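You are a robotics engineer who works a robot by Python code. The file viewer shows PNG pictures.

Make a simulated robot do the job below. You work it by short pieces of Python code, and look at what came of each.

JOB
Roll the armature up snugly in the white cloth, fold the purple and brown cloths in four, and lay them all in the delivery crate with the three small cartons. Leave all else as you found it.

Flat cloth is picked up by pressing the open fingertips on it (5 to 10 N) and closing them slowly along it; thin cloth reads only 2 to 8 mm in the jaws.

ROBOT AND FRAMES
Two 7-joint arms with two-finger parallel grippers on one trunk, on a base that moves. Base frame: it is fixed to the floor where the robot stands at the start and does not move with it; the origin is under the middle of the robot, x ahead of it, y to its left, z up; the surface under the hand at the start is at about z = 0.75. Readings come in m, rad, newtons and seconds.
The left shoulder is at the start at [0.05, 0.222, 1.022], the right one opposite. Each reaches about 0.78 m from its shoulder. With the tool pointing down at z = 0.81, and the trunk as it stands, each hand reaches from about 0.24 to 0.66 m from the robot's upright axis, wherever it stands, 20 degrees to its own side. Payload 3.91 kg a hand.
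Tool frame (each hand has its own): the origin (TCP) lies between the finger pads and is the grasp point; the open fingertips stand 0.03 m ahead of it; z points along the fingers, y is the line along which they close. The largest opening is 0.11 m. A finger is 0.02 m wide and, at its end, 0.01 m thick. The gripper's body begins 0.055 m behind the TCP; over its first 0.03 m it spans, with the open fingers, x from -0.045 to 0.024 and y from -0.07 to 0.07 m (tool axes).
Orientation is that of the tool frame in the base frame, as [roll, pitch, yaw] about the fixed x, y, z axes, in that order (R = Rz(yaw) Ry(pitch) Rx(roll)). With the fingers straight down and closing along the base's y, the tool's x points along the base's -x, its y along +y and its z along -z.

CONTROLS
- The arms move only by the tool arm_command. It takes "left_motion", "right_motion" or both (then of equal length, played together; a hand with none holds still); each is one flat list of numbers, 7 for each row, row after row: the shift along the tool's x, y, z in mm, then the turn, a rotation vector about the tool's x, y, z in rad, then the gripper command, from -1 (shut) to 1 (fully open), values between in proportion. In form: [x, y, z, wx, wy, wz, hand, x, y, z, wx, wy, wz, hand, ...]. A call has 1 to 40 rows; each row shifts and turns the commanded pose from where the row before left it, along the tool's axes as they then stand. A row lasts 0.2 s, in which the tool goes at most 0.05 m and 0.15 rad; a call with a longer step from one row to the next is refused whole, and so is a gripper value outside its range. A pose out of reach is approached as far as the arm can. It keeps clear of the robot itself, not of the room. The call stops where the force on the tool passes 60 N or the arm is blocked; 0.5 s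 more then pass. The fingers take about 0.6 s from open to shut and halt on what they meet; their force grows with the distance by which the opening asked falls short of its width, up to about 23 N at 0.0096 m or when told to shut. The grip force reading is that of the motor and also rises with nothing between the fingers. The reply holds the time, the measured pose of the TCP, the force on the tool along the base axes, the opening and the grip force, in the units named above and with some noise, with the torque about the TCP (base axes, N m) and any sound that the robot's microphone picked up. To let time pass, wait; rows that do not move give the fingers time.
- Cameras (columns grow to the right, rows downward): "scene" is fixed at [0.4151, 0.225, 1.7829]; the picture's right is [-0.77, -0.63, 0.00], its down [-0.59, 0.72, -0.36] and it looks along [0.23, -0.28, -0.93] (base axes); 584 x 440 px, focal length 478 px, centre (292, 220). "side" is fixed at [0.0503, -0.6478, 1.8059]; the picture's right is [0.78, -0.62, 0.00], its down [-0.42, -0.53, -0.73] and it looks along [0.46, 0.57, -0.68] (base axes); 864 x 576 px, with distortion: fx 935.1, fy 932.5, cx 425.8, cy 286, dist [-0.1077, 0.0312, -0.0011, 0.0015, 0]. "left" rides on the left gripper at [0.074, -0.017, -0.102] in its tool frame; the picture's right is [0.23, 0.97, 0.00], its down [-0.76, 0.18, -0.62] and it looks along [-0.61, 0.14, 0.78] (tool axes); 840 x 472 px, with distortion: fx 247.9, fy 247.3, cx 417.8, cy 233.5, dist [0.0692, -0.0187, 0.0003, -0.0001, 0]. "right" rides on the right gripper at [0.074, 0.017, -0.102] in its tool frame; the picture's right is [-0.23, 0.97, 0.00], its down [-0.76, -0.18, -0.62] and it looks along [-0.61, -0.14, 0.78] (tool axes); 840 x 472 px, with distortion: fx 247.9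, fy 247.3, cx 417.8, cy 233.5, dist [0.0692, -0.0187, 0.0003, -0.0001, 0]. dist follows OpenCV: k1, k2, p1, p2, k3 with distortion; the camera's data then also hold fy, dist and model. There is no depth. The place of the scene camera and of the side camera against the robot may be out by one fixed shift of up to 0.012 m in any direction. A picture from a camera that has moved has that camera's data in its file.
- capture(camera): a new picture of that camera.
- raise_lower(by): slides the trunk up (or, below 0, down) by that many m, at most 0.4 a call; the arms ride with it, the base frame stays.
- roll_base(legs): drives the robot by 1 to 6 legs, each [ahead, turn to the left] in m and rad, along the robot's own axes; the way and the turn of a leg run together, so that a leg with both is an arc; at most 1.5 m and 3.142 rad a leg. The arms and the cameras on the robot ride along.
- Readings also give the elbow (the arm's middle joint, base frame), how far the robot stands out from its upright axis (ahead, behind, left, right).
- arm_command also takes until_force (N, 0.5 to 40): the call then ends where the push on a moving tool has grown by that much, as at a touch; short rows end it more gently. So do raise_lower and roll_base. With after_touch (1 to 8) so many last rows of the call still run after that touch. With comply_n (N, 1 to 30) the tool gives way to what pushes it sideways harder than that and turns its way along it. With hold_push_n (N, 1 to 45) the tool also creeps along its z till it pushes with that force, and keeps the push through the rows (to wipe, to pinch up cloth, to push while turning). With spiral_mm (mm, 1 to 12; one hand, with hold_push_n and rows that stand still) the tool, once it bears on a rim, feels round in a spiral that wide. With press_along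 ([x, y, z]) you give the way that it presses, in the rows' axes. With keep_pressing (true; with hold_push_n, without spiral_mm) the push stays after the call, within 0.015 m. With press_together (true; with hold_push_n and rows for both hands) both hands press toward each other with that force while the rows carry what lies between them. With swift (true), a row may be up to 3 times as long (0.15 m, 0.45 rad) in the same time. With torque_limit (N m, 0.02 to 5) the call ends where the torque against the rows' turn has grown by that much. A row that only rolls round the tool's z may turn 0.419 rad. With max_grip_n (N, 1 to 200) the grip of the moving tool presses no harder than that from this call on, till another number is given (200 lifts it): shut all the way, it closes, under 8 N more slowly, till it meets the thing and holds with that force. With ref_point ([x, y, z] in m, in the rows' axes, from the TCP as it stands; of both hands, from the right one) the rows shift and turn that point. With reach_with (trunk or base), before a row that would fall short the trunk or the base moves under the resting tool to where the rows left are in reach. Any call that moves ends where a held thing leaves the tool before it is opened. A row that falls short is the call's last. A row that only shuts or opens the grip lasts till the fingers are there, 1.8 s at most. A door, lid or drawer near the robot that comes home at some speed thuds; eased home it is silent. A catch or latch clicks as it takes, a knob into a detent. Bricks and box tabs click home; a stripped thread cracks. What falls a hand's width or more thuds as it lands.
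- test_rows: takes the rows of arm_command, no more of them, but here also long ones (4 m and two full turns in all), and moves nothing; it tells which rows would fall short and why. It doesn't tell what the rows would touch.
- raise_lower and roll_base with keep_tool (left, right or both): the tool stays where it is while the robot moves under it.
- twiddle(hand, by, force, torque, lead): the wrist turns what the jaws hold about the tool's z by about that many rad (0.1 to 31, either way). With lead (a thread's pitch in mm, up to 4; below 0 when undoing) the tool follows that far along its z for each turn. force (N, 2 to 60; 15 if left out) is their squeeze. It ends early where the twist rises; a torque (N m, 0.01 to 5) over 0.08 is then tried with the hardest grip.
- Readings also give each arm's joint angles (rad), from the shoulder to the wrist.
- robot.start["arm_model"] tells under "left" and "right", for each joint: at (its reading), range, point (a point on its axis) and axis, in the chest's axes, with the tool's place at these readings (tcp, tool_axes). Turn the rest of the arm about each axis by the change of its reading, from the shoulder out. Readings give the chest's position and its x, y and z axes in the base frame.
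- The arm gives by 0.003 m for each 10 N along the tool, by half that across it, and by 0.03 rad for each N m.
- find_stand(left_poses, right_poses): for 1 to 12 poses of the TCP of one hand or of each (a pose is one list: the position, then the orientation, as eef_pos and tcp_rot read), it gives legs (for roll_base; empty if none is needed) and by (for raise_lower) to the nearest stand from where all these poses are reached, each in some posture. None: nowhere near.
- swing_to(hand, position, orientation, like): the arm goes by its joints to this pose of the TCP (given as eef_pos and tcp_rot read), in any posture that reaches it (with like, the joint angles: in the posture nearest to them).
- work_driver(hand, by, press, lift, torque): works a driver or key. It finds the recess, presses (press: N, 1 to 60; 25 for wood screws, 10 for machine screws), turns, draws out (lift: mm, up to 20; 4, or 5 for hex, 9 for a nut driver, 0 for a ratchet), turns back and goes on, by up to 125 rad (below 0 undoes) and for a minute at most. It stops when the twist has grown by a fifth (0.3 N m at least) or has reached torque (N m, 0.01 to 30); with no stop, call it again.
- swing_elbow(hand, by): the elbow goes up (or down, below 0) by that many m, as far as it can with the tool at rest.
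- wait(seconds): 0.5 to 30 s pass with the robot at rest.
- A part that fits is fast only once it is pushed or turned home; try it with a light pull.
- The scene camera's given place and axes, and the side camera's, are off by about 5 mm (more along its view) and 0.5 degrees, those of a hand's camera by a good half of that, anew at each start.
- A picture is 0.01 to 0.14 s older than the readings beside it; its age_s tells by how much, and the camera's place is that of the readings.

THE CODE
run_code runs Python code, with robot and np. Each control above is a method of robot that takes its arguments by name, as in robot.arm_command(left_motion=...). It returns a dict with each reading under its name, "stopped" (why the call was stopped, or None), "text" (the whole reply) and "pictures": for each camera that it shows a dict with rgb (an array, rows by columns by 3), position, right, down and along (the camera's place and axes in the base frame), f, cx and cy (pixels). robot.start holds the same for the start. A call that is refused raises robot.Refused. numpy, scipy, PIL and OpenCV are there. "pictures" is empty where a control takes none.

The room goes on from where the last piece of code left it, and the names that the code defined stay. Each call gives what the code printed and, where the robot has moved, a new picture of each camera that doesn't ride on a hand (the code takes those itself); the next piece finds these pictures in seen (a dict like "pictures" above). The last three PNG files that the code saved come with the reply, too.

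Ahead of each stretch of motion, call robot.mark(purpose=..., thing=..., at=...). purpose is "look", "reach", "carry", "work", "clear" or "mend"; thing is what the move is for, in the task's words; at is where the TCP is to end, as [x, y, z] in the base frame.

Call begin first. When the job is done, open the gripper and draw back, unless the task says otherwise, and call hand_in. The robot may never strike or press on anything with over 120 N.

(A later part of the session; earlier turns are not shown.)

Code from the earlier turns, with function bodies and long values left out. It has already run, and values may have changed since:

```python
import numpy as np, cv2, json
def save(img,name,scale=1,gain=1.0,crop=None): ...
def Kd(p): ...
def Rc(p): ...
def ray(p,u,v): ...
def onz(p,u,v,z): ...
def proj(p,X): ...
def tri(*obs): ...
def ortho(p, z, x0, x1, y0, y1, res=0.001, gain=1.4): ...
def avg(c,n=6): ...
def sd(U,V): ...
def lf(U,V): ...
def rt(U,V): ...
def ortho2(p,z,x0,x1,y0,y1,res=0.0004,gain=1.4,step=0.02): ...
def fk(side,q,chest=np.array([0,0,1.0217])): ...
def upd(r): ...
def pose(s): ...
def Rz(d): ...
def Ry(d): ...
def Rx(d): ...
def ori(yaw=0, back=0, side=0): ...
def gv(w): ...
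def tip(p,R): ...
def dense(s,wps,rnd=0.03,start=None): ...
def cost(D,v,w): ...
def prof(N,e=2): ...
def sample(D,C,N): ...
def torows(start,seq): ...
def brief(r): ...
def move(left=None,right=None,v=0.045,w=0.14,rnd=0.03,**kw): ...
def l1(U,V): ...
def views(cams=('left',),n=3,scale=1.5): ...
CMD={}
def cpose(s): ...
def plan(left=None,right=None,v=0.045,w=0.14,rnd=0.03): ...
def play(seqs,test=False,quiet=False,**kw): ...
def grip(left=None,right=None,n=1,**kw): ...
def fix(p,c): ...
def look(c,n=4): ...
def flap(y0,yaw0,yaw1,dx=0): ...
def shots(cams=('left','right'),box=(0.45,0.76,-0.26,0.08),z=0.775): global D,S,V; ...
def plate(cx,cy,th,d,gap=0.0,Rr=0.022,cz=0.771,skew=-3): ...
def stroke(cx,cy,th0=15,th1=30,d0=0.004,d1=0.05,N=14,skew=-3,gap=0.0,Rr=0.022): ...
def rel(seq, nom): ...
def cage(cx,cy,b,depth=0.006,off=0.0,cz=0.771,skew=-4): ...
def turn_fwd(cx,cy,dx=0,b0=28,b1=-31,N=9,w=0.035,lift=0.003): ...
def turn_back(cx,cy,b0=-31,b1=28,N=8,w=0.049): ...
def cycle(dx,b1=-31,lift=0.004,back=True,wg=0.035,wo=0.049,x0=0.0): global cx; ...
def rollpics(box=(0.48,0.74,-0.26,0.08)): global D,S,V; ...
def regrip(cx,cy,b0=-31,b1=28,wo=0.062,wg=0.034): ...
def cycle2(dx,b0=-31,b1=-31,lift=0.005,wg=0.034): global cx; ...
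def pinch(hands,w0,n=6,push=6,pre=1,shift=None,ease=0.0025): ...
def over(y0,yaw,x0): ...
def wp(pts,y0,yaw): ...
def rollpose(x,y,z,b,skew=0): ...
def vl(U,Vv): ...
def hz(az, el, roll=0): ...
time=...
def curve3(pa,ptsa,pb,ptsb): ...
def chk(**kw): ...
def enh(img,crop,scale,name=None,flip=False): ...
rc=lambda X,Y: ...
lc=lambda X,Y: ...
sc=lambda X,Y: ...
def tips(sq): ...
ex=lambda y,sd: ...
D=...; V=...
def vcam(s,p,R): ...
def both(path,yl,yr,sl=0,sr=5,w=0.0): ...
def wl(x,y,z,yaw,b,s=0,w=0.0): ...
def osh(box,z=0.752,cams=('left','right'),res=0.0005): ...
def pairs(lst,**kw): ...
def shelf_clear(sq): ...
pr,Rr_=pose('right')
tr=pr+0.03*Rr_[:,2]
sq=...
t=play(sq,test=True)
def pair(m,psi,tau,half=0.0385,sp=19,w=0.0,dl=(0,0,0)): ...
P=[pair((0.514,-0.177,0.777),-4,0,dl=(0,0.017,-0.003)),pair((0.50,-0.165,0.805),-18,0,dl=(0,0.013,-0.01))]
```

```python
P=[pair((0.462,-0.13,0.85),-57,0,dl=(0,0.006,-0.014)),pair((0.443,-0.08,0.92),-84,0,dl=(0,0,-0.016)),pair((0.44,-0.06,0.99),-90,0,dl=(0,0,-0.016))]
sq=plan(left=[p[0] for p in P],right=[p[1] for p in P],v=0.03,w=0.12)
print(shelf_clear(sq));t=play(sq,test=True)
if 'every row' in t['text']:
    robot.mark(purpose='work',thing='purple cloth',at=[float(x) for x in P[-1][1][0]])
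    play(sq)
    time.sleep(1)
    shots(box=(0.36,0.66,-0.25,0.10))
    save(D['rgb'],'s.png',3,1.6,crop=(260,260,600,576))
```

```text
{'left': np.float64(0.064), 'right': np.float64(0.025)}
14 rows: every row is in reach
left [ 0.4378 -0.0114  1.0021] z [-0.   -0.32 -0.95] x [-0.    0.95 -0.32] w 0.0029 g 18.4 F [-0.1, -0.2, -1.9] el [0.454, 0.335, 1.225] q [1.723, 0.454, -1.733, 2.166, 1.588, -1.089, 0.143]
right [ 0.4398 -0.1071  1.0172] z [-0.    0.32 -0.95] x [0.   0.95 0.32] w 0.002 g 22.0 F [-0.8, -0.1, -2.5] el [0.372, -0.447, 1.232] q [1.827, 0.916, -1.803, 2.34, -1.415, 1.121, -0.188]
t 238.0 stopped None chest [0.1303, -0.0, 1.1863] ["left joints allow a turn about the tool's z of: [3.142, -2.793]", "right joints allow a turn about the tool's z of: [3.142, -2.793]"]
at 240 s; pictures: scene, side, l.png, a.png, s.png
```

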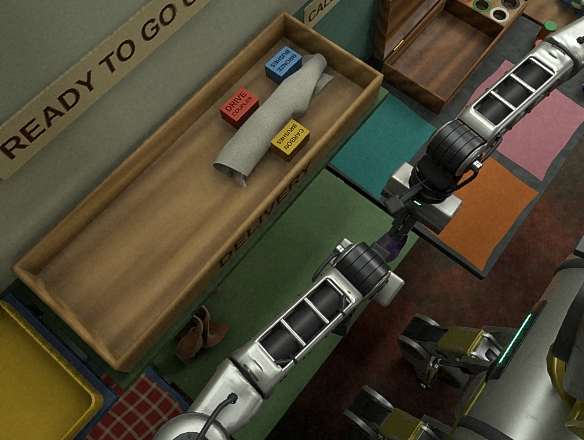

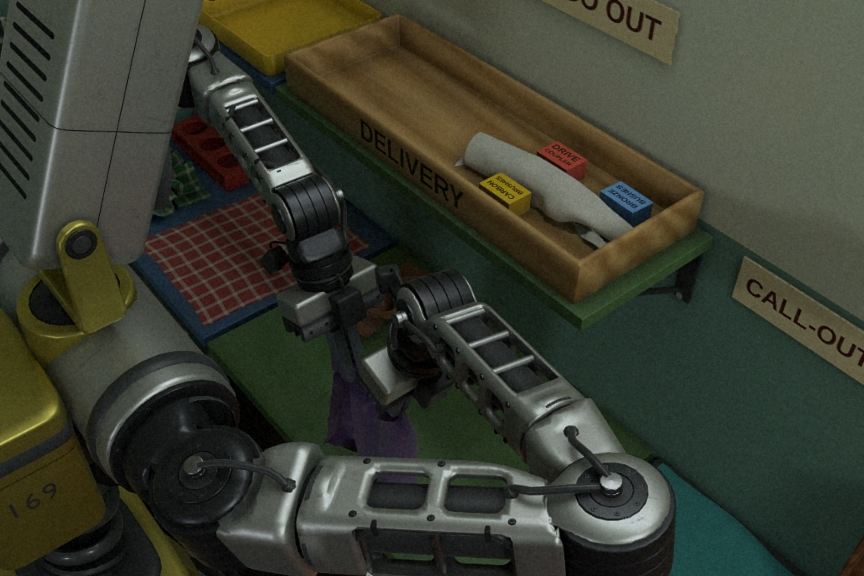

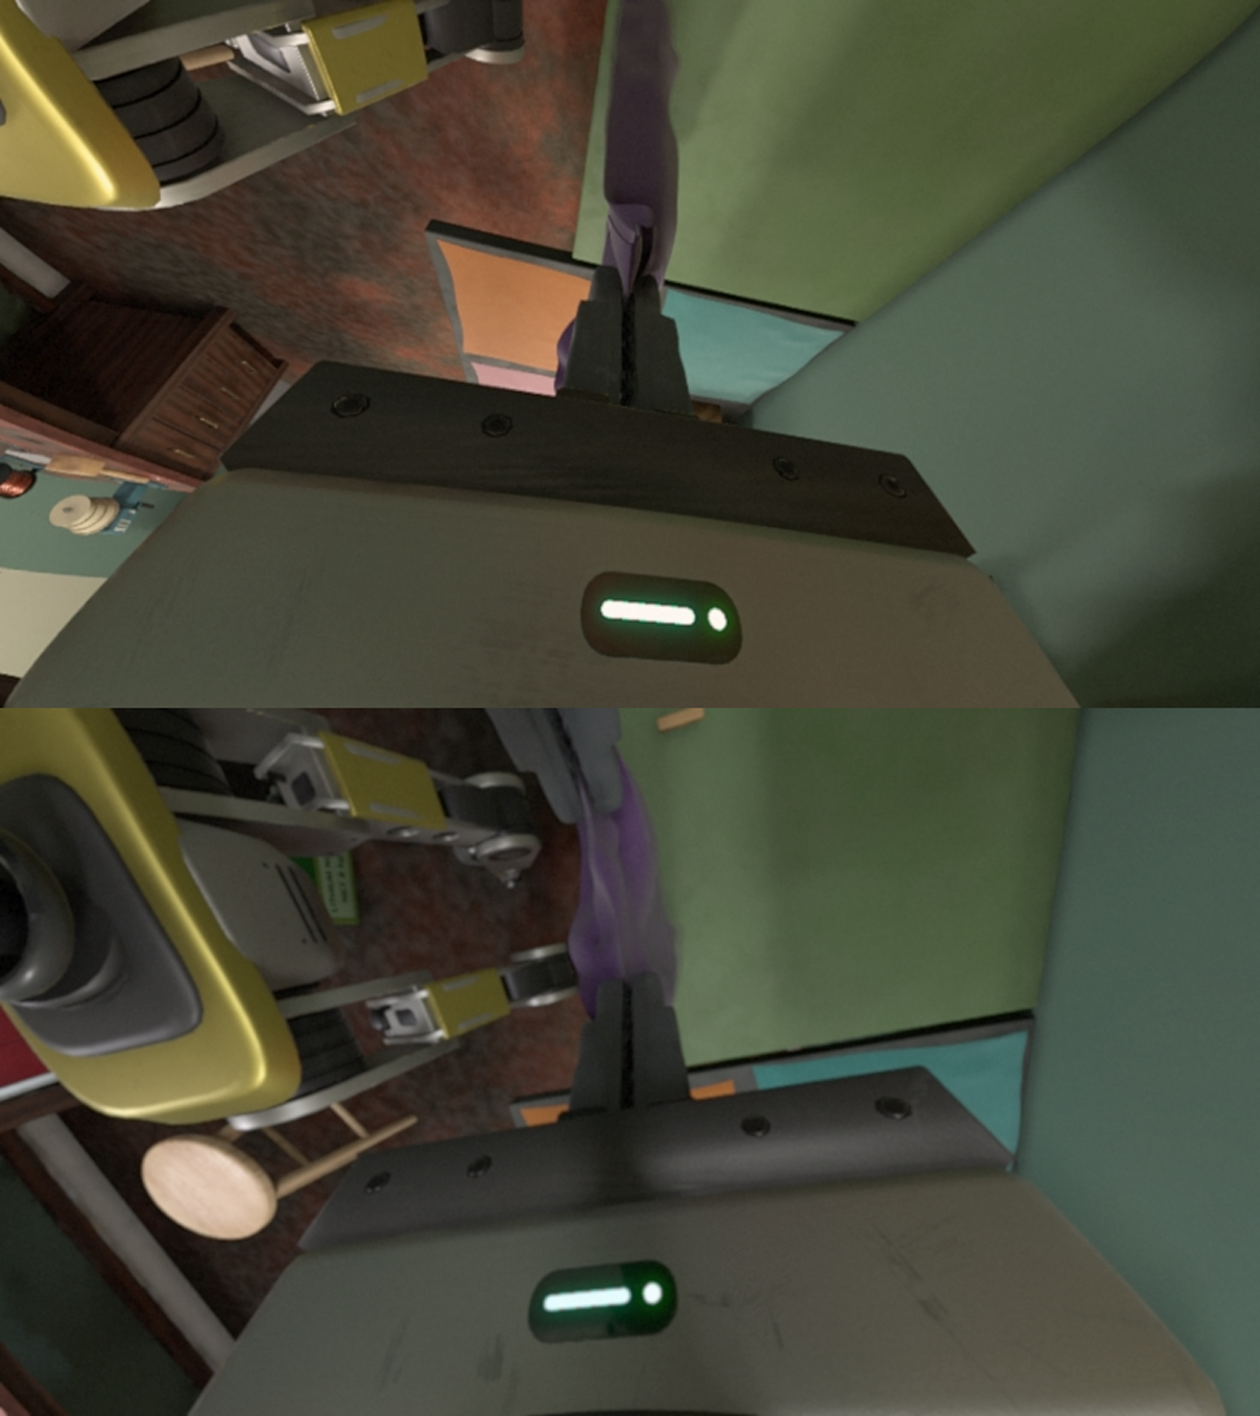

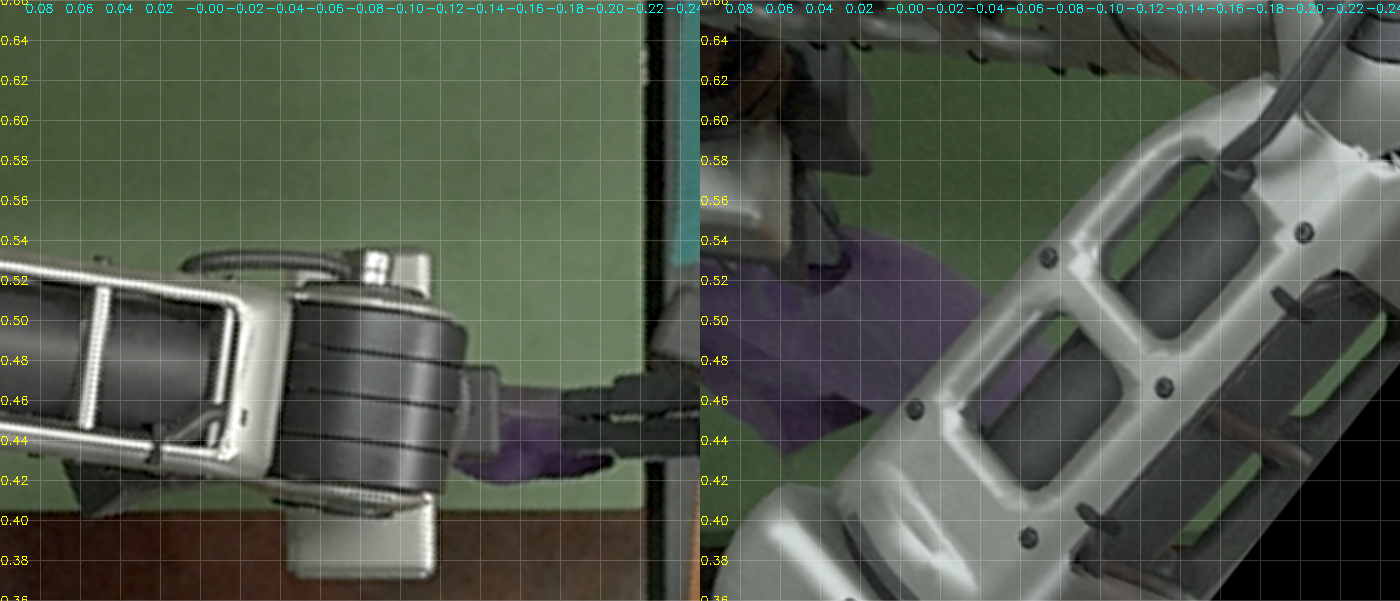

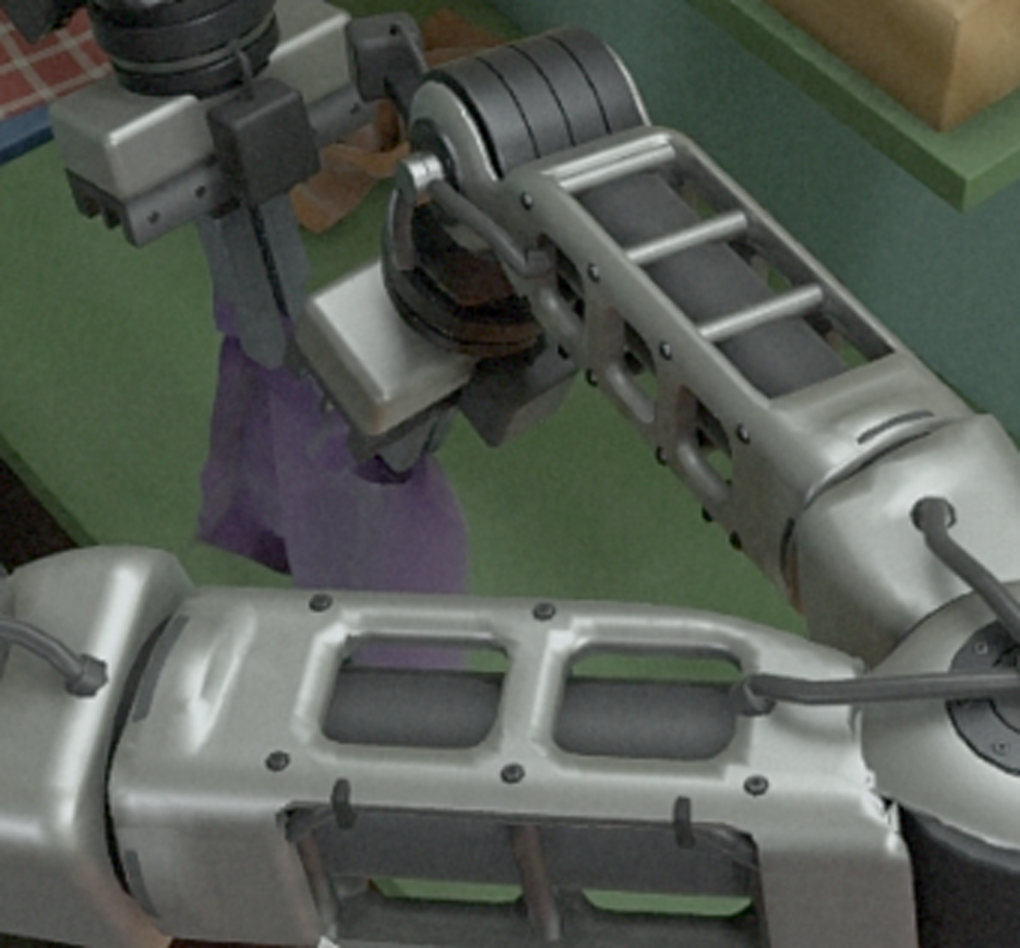

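```python
def onx(p,u,v,x):
    o,r=ray(p,u,v); return (o+r*(x-o[0])/r[0]).round(3)
D=look('side',8)
for nm,(X,Y) in dict(cornerB=(200,535),lowB=(290,572),edge=(275,400),edge2=(292,580),fold=(468,530),fold2=(465,665)).items():
    print(nm,[onx(D,260+X/3,260+Y/3,x) for x in(0.42,0.44,0.46)])
enh(D['rgb'],(310,340,440,500),6,'s.png')
enh(V['left']['rgb'] if False else avg('left',1)['rgb'],(370,0,490,240),4,'l.png')
```

```text
cornerB [array([0.42 , 0.031, 0.813]), array([0.44 , 0.067, 0.761]), array([0.46 , 0.103, 0.708])]
lowB [array([ 0.42 , -0.042,  0.862]), array([ 0.44 , -0.01 ,  0.812]), array([0.46 , 0.023, 0.762])]
edge [array([ 0.42 , -0.042,  0.972]), array([ 0.44 , -0.009,  0.928]), array([0.46 , 0.023, 0.884])]
edge2 [array([ 0.42 , -0.043,  0.857]), array([ 0.44 , -0.011,  0.807]), array([0.46 , 0.022, 0.757])]
fold [array([ 0.42 , -0.164,  1.012]), array([ 0.44 , -0.138,  0.97 ]), array([ 0.46 , -0.112,  0.928])]
fold2 [array([ 0.42 , -0.161,  0.927]), array([ 0.44 , -0.135,  0.88 ]), array([ 0.46 , -0.109,  0.834])]
at 241 s; pictures: s.png, l.png
```

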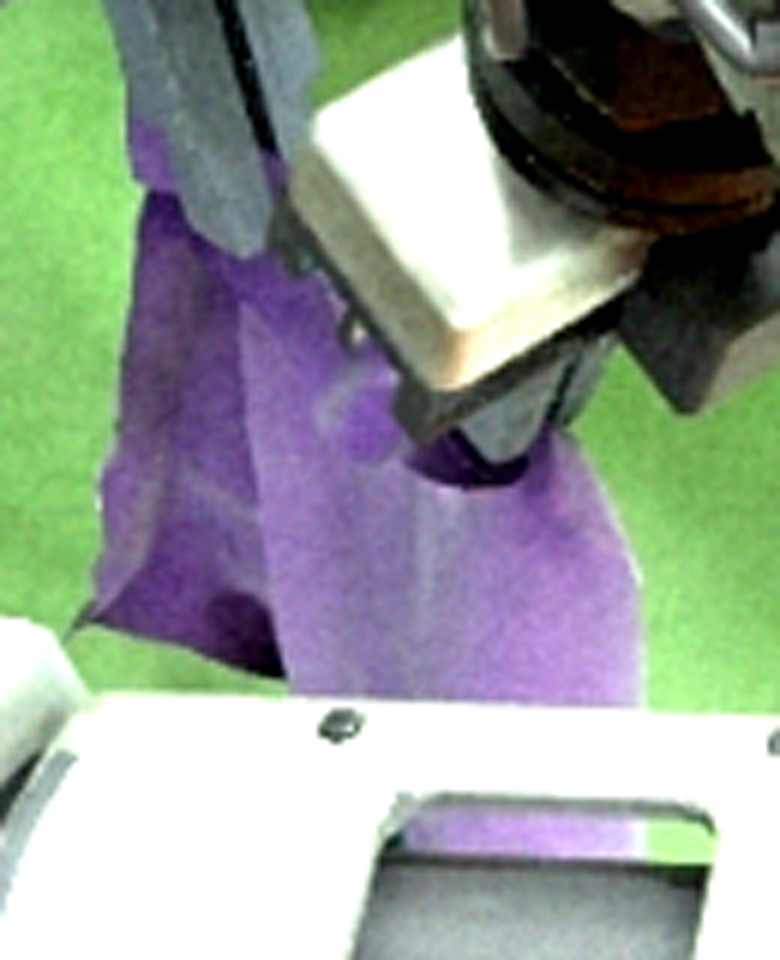

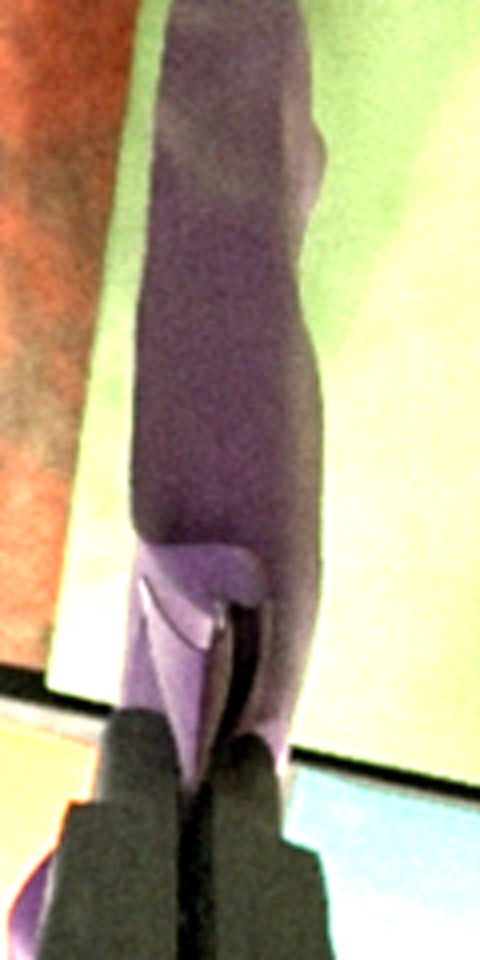

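```python
P=[pair((0.44,-0.06,0.975),-90,0,dl=(0,0,-0.016)),pair((0.50,-0.06,0.94),-90,12,dl=(0,-0.002,-0.016)),pair((0.555,-0.06,0.898),-90,21,dl=(0,-0.004,-0.015)),pair((0.62,-0.06,0.852),-90,24,dl=(0,-0.006,-0.014))]
sq=plan(left=[p[0] for p in P],right=[p[1] for p in P],v=0.025,w=0.12)
print(shelf_clear(sq));t=play(sq,test=True)
if 'every row' in t['text']:
    robot.mark(purpose='work',thing='purple cloth',at=[float(x) for x in P[-1][1][0]])
    play(sq)
    osh((0.40,0.68,-0.20,0.08),res=0.0004)
```

```text
{'left': np.float64(0.045), 'right': np.float64(0.031)}
11 rows: every row is in reach
left [ 0.6007 -0.0107  0.863 ] z [ 0.38 -0.33 -0.86] x [ 0.13  0.94 -0.3 ] w 0.0029 g 18.6 F [-1.0, -1.1, -0.1] el [0.465, 0.304, 1.151] q [1.464, 0.34, -1.986, 1.684, 0.93, -0.773, 0.045]
right [ 0.6088 -0.1091  0.8758] z [ 0.38  0.32 -0.87] x [-0.13  0.95  0.3 ] w 0.002 g 21.5 F [-1.6, -0.9, -1.5] el [0.417, -0.403, 1.163] q [1.494, 0.71, -1.981, 1.827, -2.114, 0.7, -0.25]
t 243.8 stopped None chest [0.1304, -0.0001, 1.1895] ["left joints allow a turn about the tool's z of: [3.665, -4.014]", "right joints allow a turn about the tool's z of: [4.363, -3.316]"]
at 244 s; pictures: scene, side, l.png, a.png, o.png
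```

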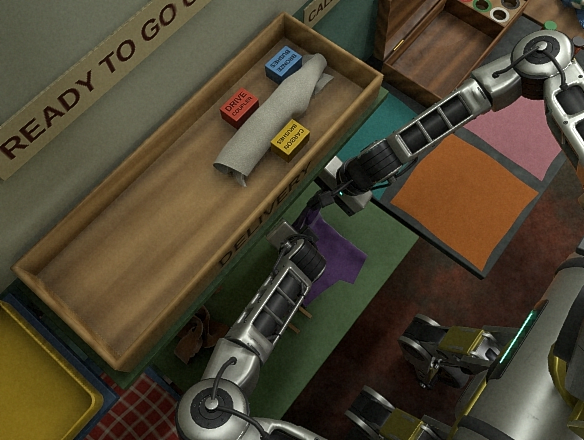

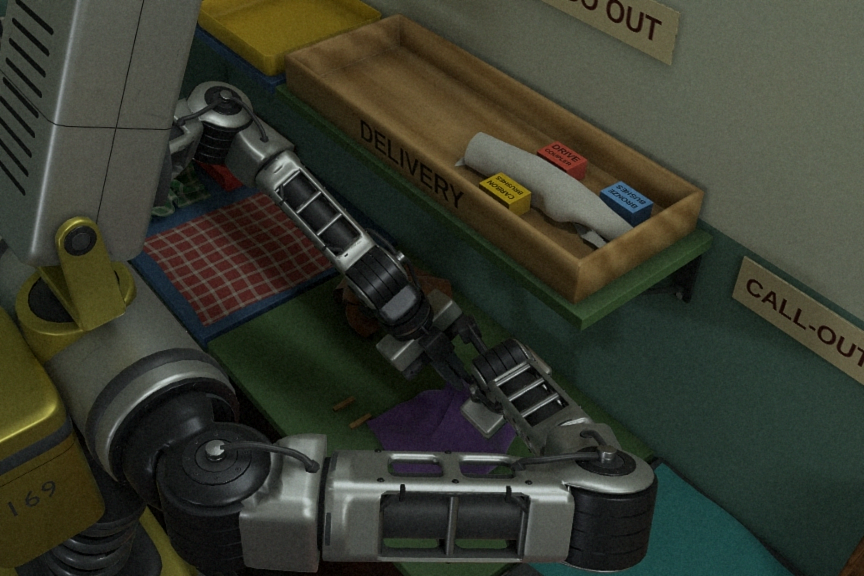

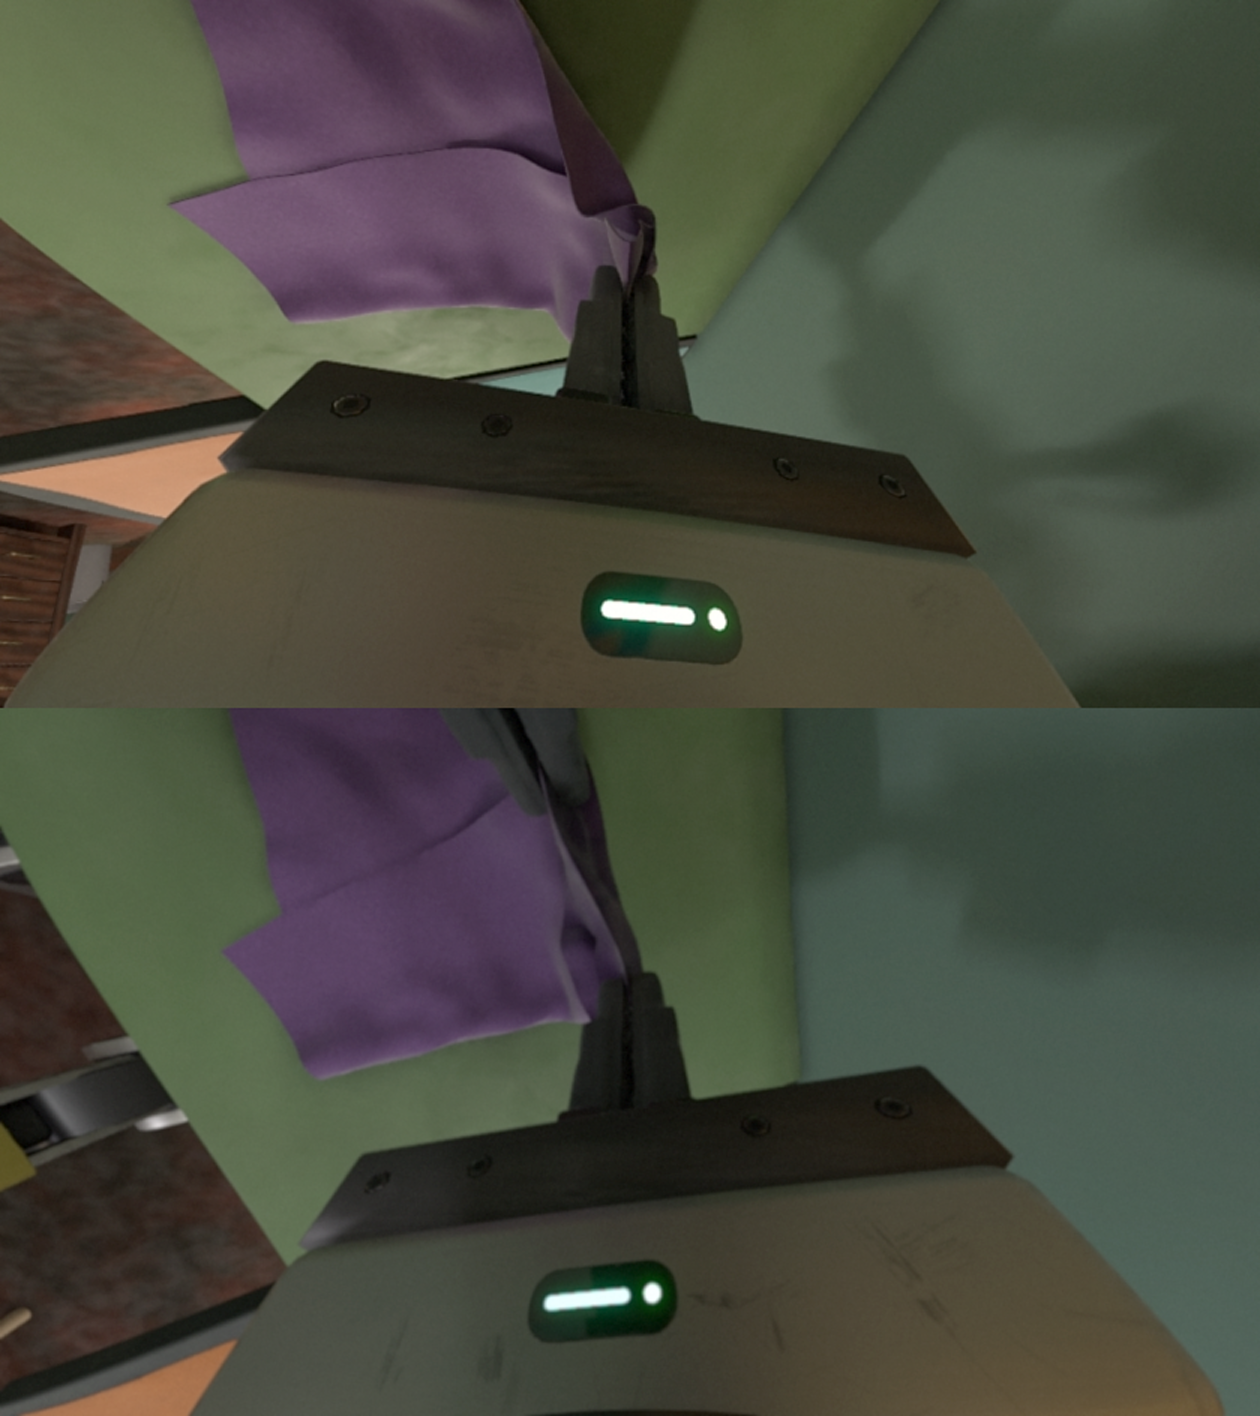

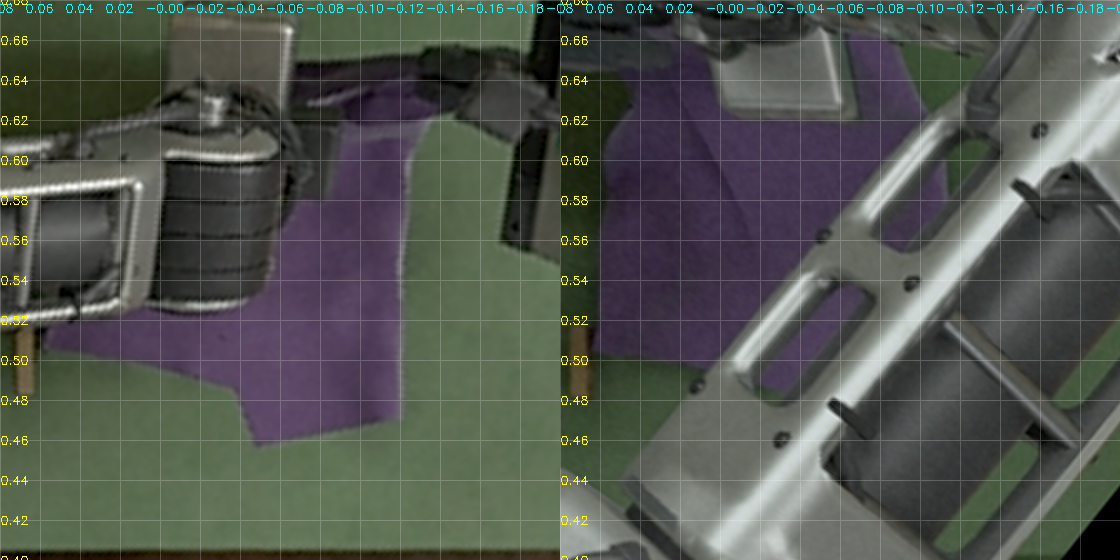

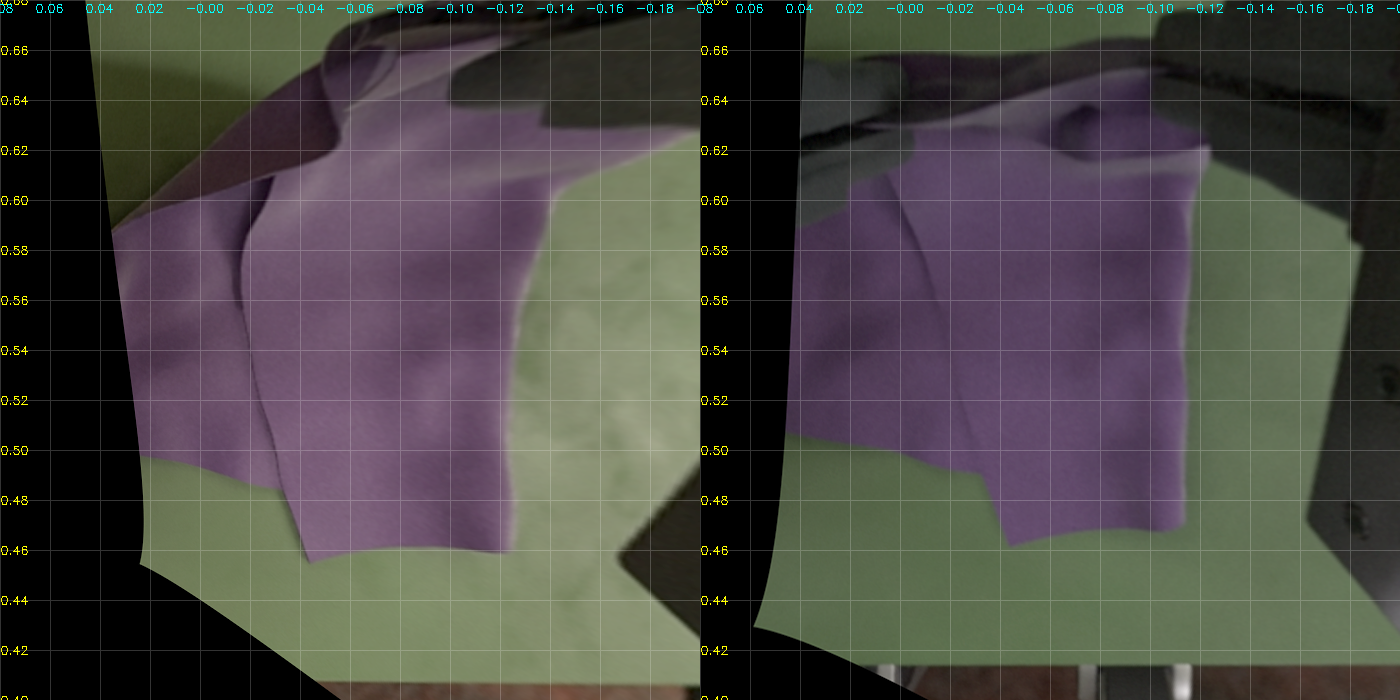

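```python
def chk2(L,Rr,**kw):
    return chk(left=L,right=Rr,**kw)[:230]
for sp,tau in[(45,80),(45,70),(55,80),(35,70),(60,85)]:
    for yc in(-0.04,0.0):
        P=[pair((0.50,yc,0.85),-90,25,half=0.05,sp=30),pair((0.42,yc,0.82),-90,50,half=0.06,sp=sp),pair((0.395,yc,0.75),-90,tau,half=0.05,sp=sp)]
        print(sp,tau,yc,chk2([p[0] for p in P],[p[1] for p in P]))
```

```text
45 80 -0.04 12 rows: left hand would fall short: row 10, 11, 12 (row 10: the arm would meet the robot's body; short by 0.019 m and 0.122 rad; no clear posture reaches the last pose from here; it does with the base -0.1 m ahead and 0.0 to the 
45 80 0.0 12 rows: left hand would fall short: row 11, 12 (row 11: the arm would meet the robot's body; short by 0.011 m and 0.07 rad; the last pose is in reach with the trunk moved by -0.1 m; with reach_with the robot looks for a place fro
45 70 -0.04 11 rows: left hand would fall short: row 10, 11 (row 10: the arm would meet the robot's body; short by 0.019 m and 0.087 rad; no clear posture reaches the last pose from here; it does with the base -0.1 m ahead and 0.0 to the left
45 70 0.0 11 rows: left hand would fall short: row 11 (row 11: the arm would meet the robot's body; short by 0.007 m and 0.035 rad; the last pose is in reach with the trunk moved by -0.05 m; with reach_with the robot looks for a place from 
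55 80 -0.04 13 rows: left hand would fall short: row 13 (row 13: the arm would meet the robot's body; short by 0.004 m and 0.017 rad; the last pose is in reach with the trunk moved by -0.05 m; with reach_with the robot looks for a place from 
55 80 0.0 13 rows: every row is in reach
35 70 -0.04 10 rows: left hand would fall short: row 8, 9, 10 (row 8: the arm would meet the robot's body; short by 0.033 m and 0.14 rad; no clear posture reaches the last pose from here; it does with the base -0.1 m ahead and 0.0 to the left
35 70 0.0 11 rows: left hand would fall short: row 9, 10, 11 (row 9: the arm would meet the robot's body; short by 0.019 m and 0.087 rad; no clear posture reaches the last pose from here; it does with the base -0.1 m ahead and 0.0 to the le
60 85 -0.04 14 rows: left hand would fall short: row 14 (row 14: the arm would meet the robot's body; short by 0.006 m and 0.052 rad; the last pose is in reach with the trunk moved by -0.05 m; with reach_with the robot looks for a place from 
60 85 0.0 14 rows: every row is in reach
at 244 s; pictures: scene, side
```

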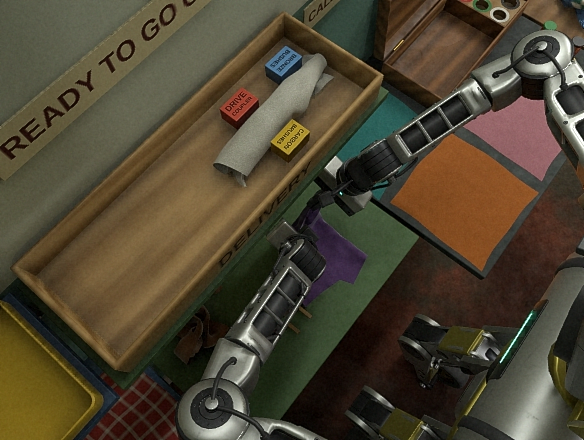

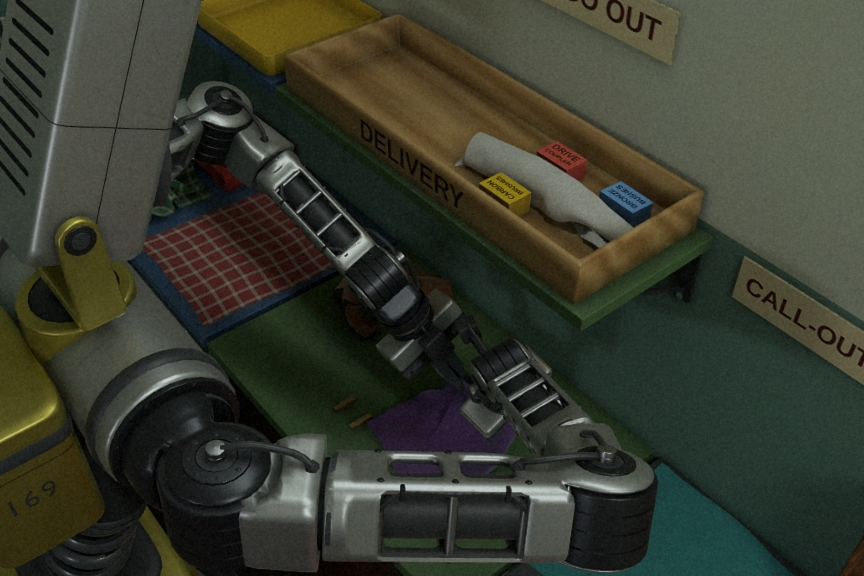

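```python
dl=(0,0,-0.016)
P=[pair((0.53,-0.06,0.915),-85,15,dl=dl),pair((0.45,-0.055,0.985),-70,0,dl=dl),pair((0.395,-0.05,0.985),-57,-12,dl=dl),pair((0.44,-0.022,0.942),-57,-3,dl=dl),pair((0.487,0.008,0.898),-57,8,dl=(0,-0.004,-0.015)),pair((0.53,0.036,0.855),-57,12,dl=(0,-0.006,-0.014))]
sq=plan(left=[p[0] for p in P],right=[p[1] for p in P],v=0.028,w=0.12)
print(shelf_clear(sq));t=play(sq,test=True)
```

```text
{'left': np.float64(0.042), 'right': np.float64(-0.001)}
19 rows: every row is in reach
at 244 s; pictures: scene, side
```

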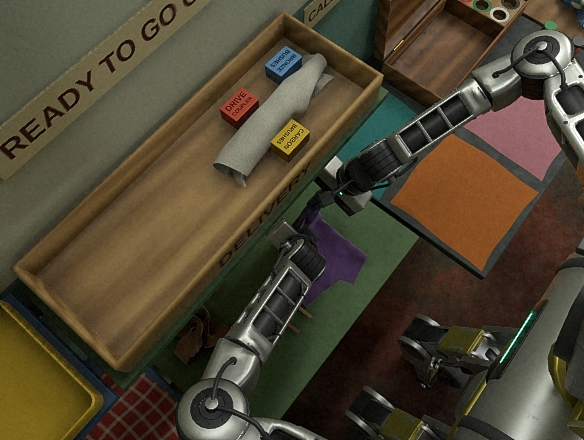

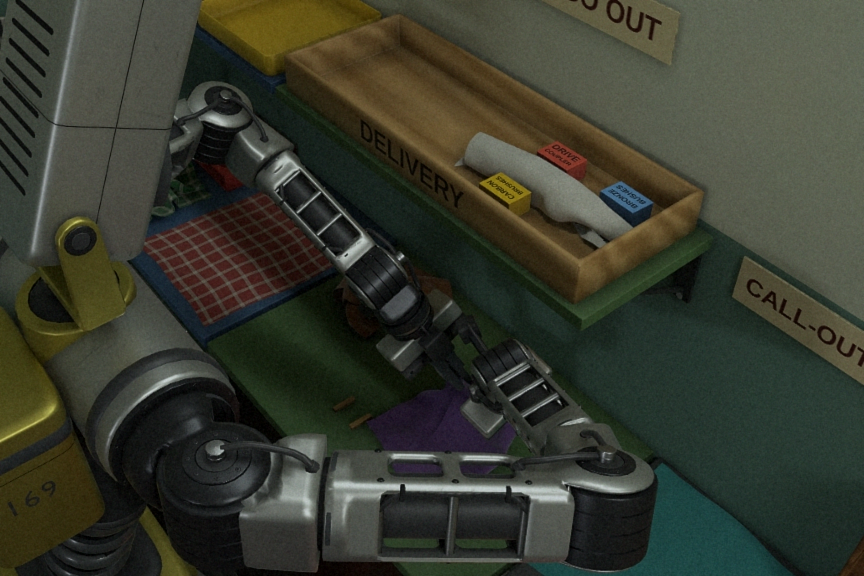

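```python
P=[pair((0.53,-0.06,0.915),-85,18,dl=dl),pair((0.45,-0.055,0.985),-70,2,dl=dl),pair((0.395,-0.05,0.985),-57,-10,dl=dl),pair((0.44,-0.022,0.942),-57,4,dl=dl),pair((0.487,0.008,0.898),-57,18,dl=(0,-0.004,-0.015)),pair((0.53,0.036,0.855),-57,26,dl=(0,-0.006,-0.014))]
sq=plan(left=[p[0] for p in P],right=[p[1] for p in P],v=0.028,w=0.12)
sc_=shelf_clear(sq);print(sc_);t=play(sq,test=True)
if 'every row' in t['text'] and min(sc_.values())>0.015:
    robot.mark(purpose='mend',thing='purple cloth',at=[float(x) for x in P[-1][1][0]])
    play(sq)
    osh((0.34,0.64,-0.16,0.16),res=0.0004)
```

```text
{'left': np.float64(0.045), 'right': np.float64(0.026)}
19 rows: every row is in reach
left [0.4861 0.0673 0.8658] z [ 0.52 -0.05 -0.85] x [-0.4   0.87 -0.29] w 0.0029 g 18.2 F [-1.0, -2.2, 0.6] el [0.458, 0.325, 1.155] q [1.491, 0.41, -2.15, 2.208, 0.565, -1.337, 1.035]
right [ 0.5465 -0.0114  0.8781] z [ 0.17  0.5  -0.85] x [-0.63  0.72  0.29] w 0.002 g 21.8 F [-2.6, -1.4, -1.4] el [0.441, -0.362, 1.152] q [1.459, 0.55, -1.944, 1.855, -1.913, 0.642, -0.775]
t 248.1 stopped None chest [0.1303, -0.0001, 1.1883] ["left joints allow a turn about the tool's z of: [4.538, -3.316]", "right joints allow a turn about the tool's z of: [4.712, -2.967]"]
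at 248 s; pictures: scene, side, l.png, a.png, o.png
```

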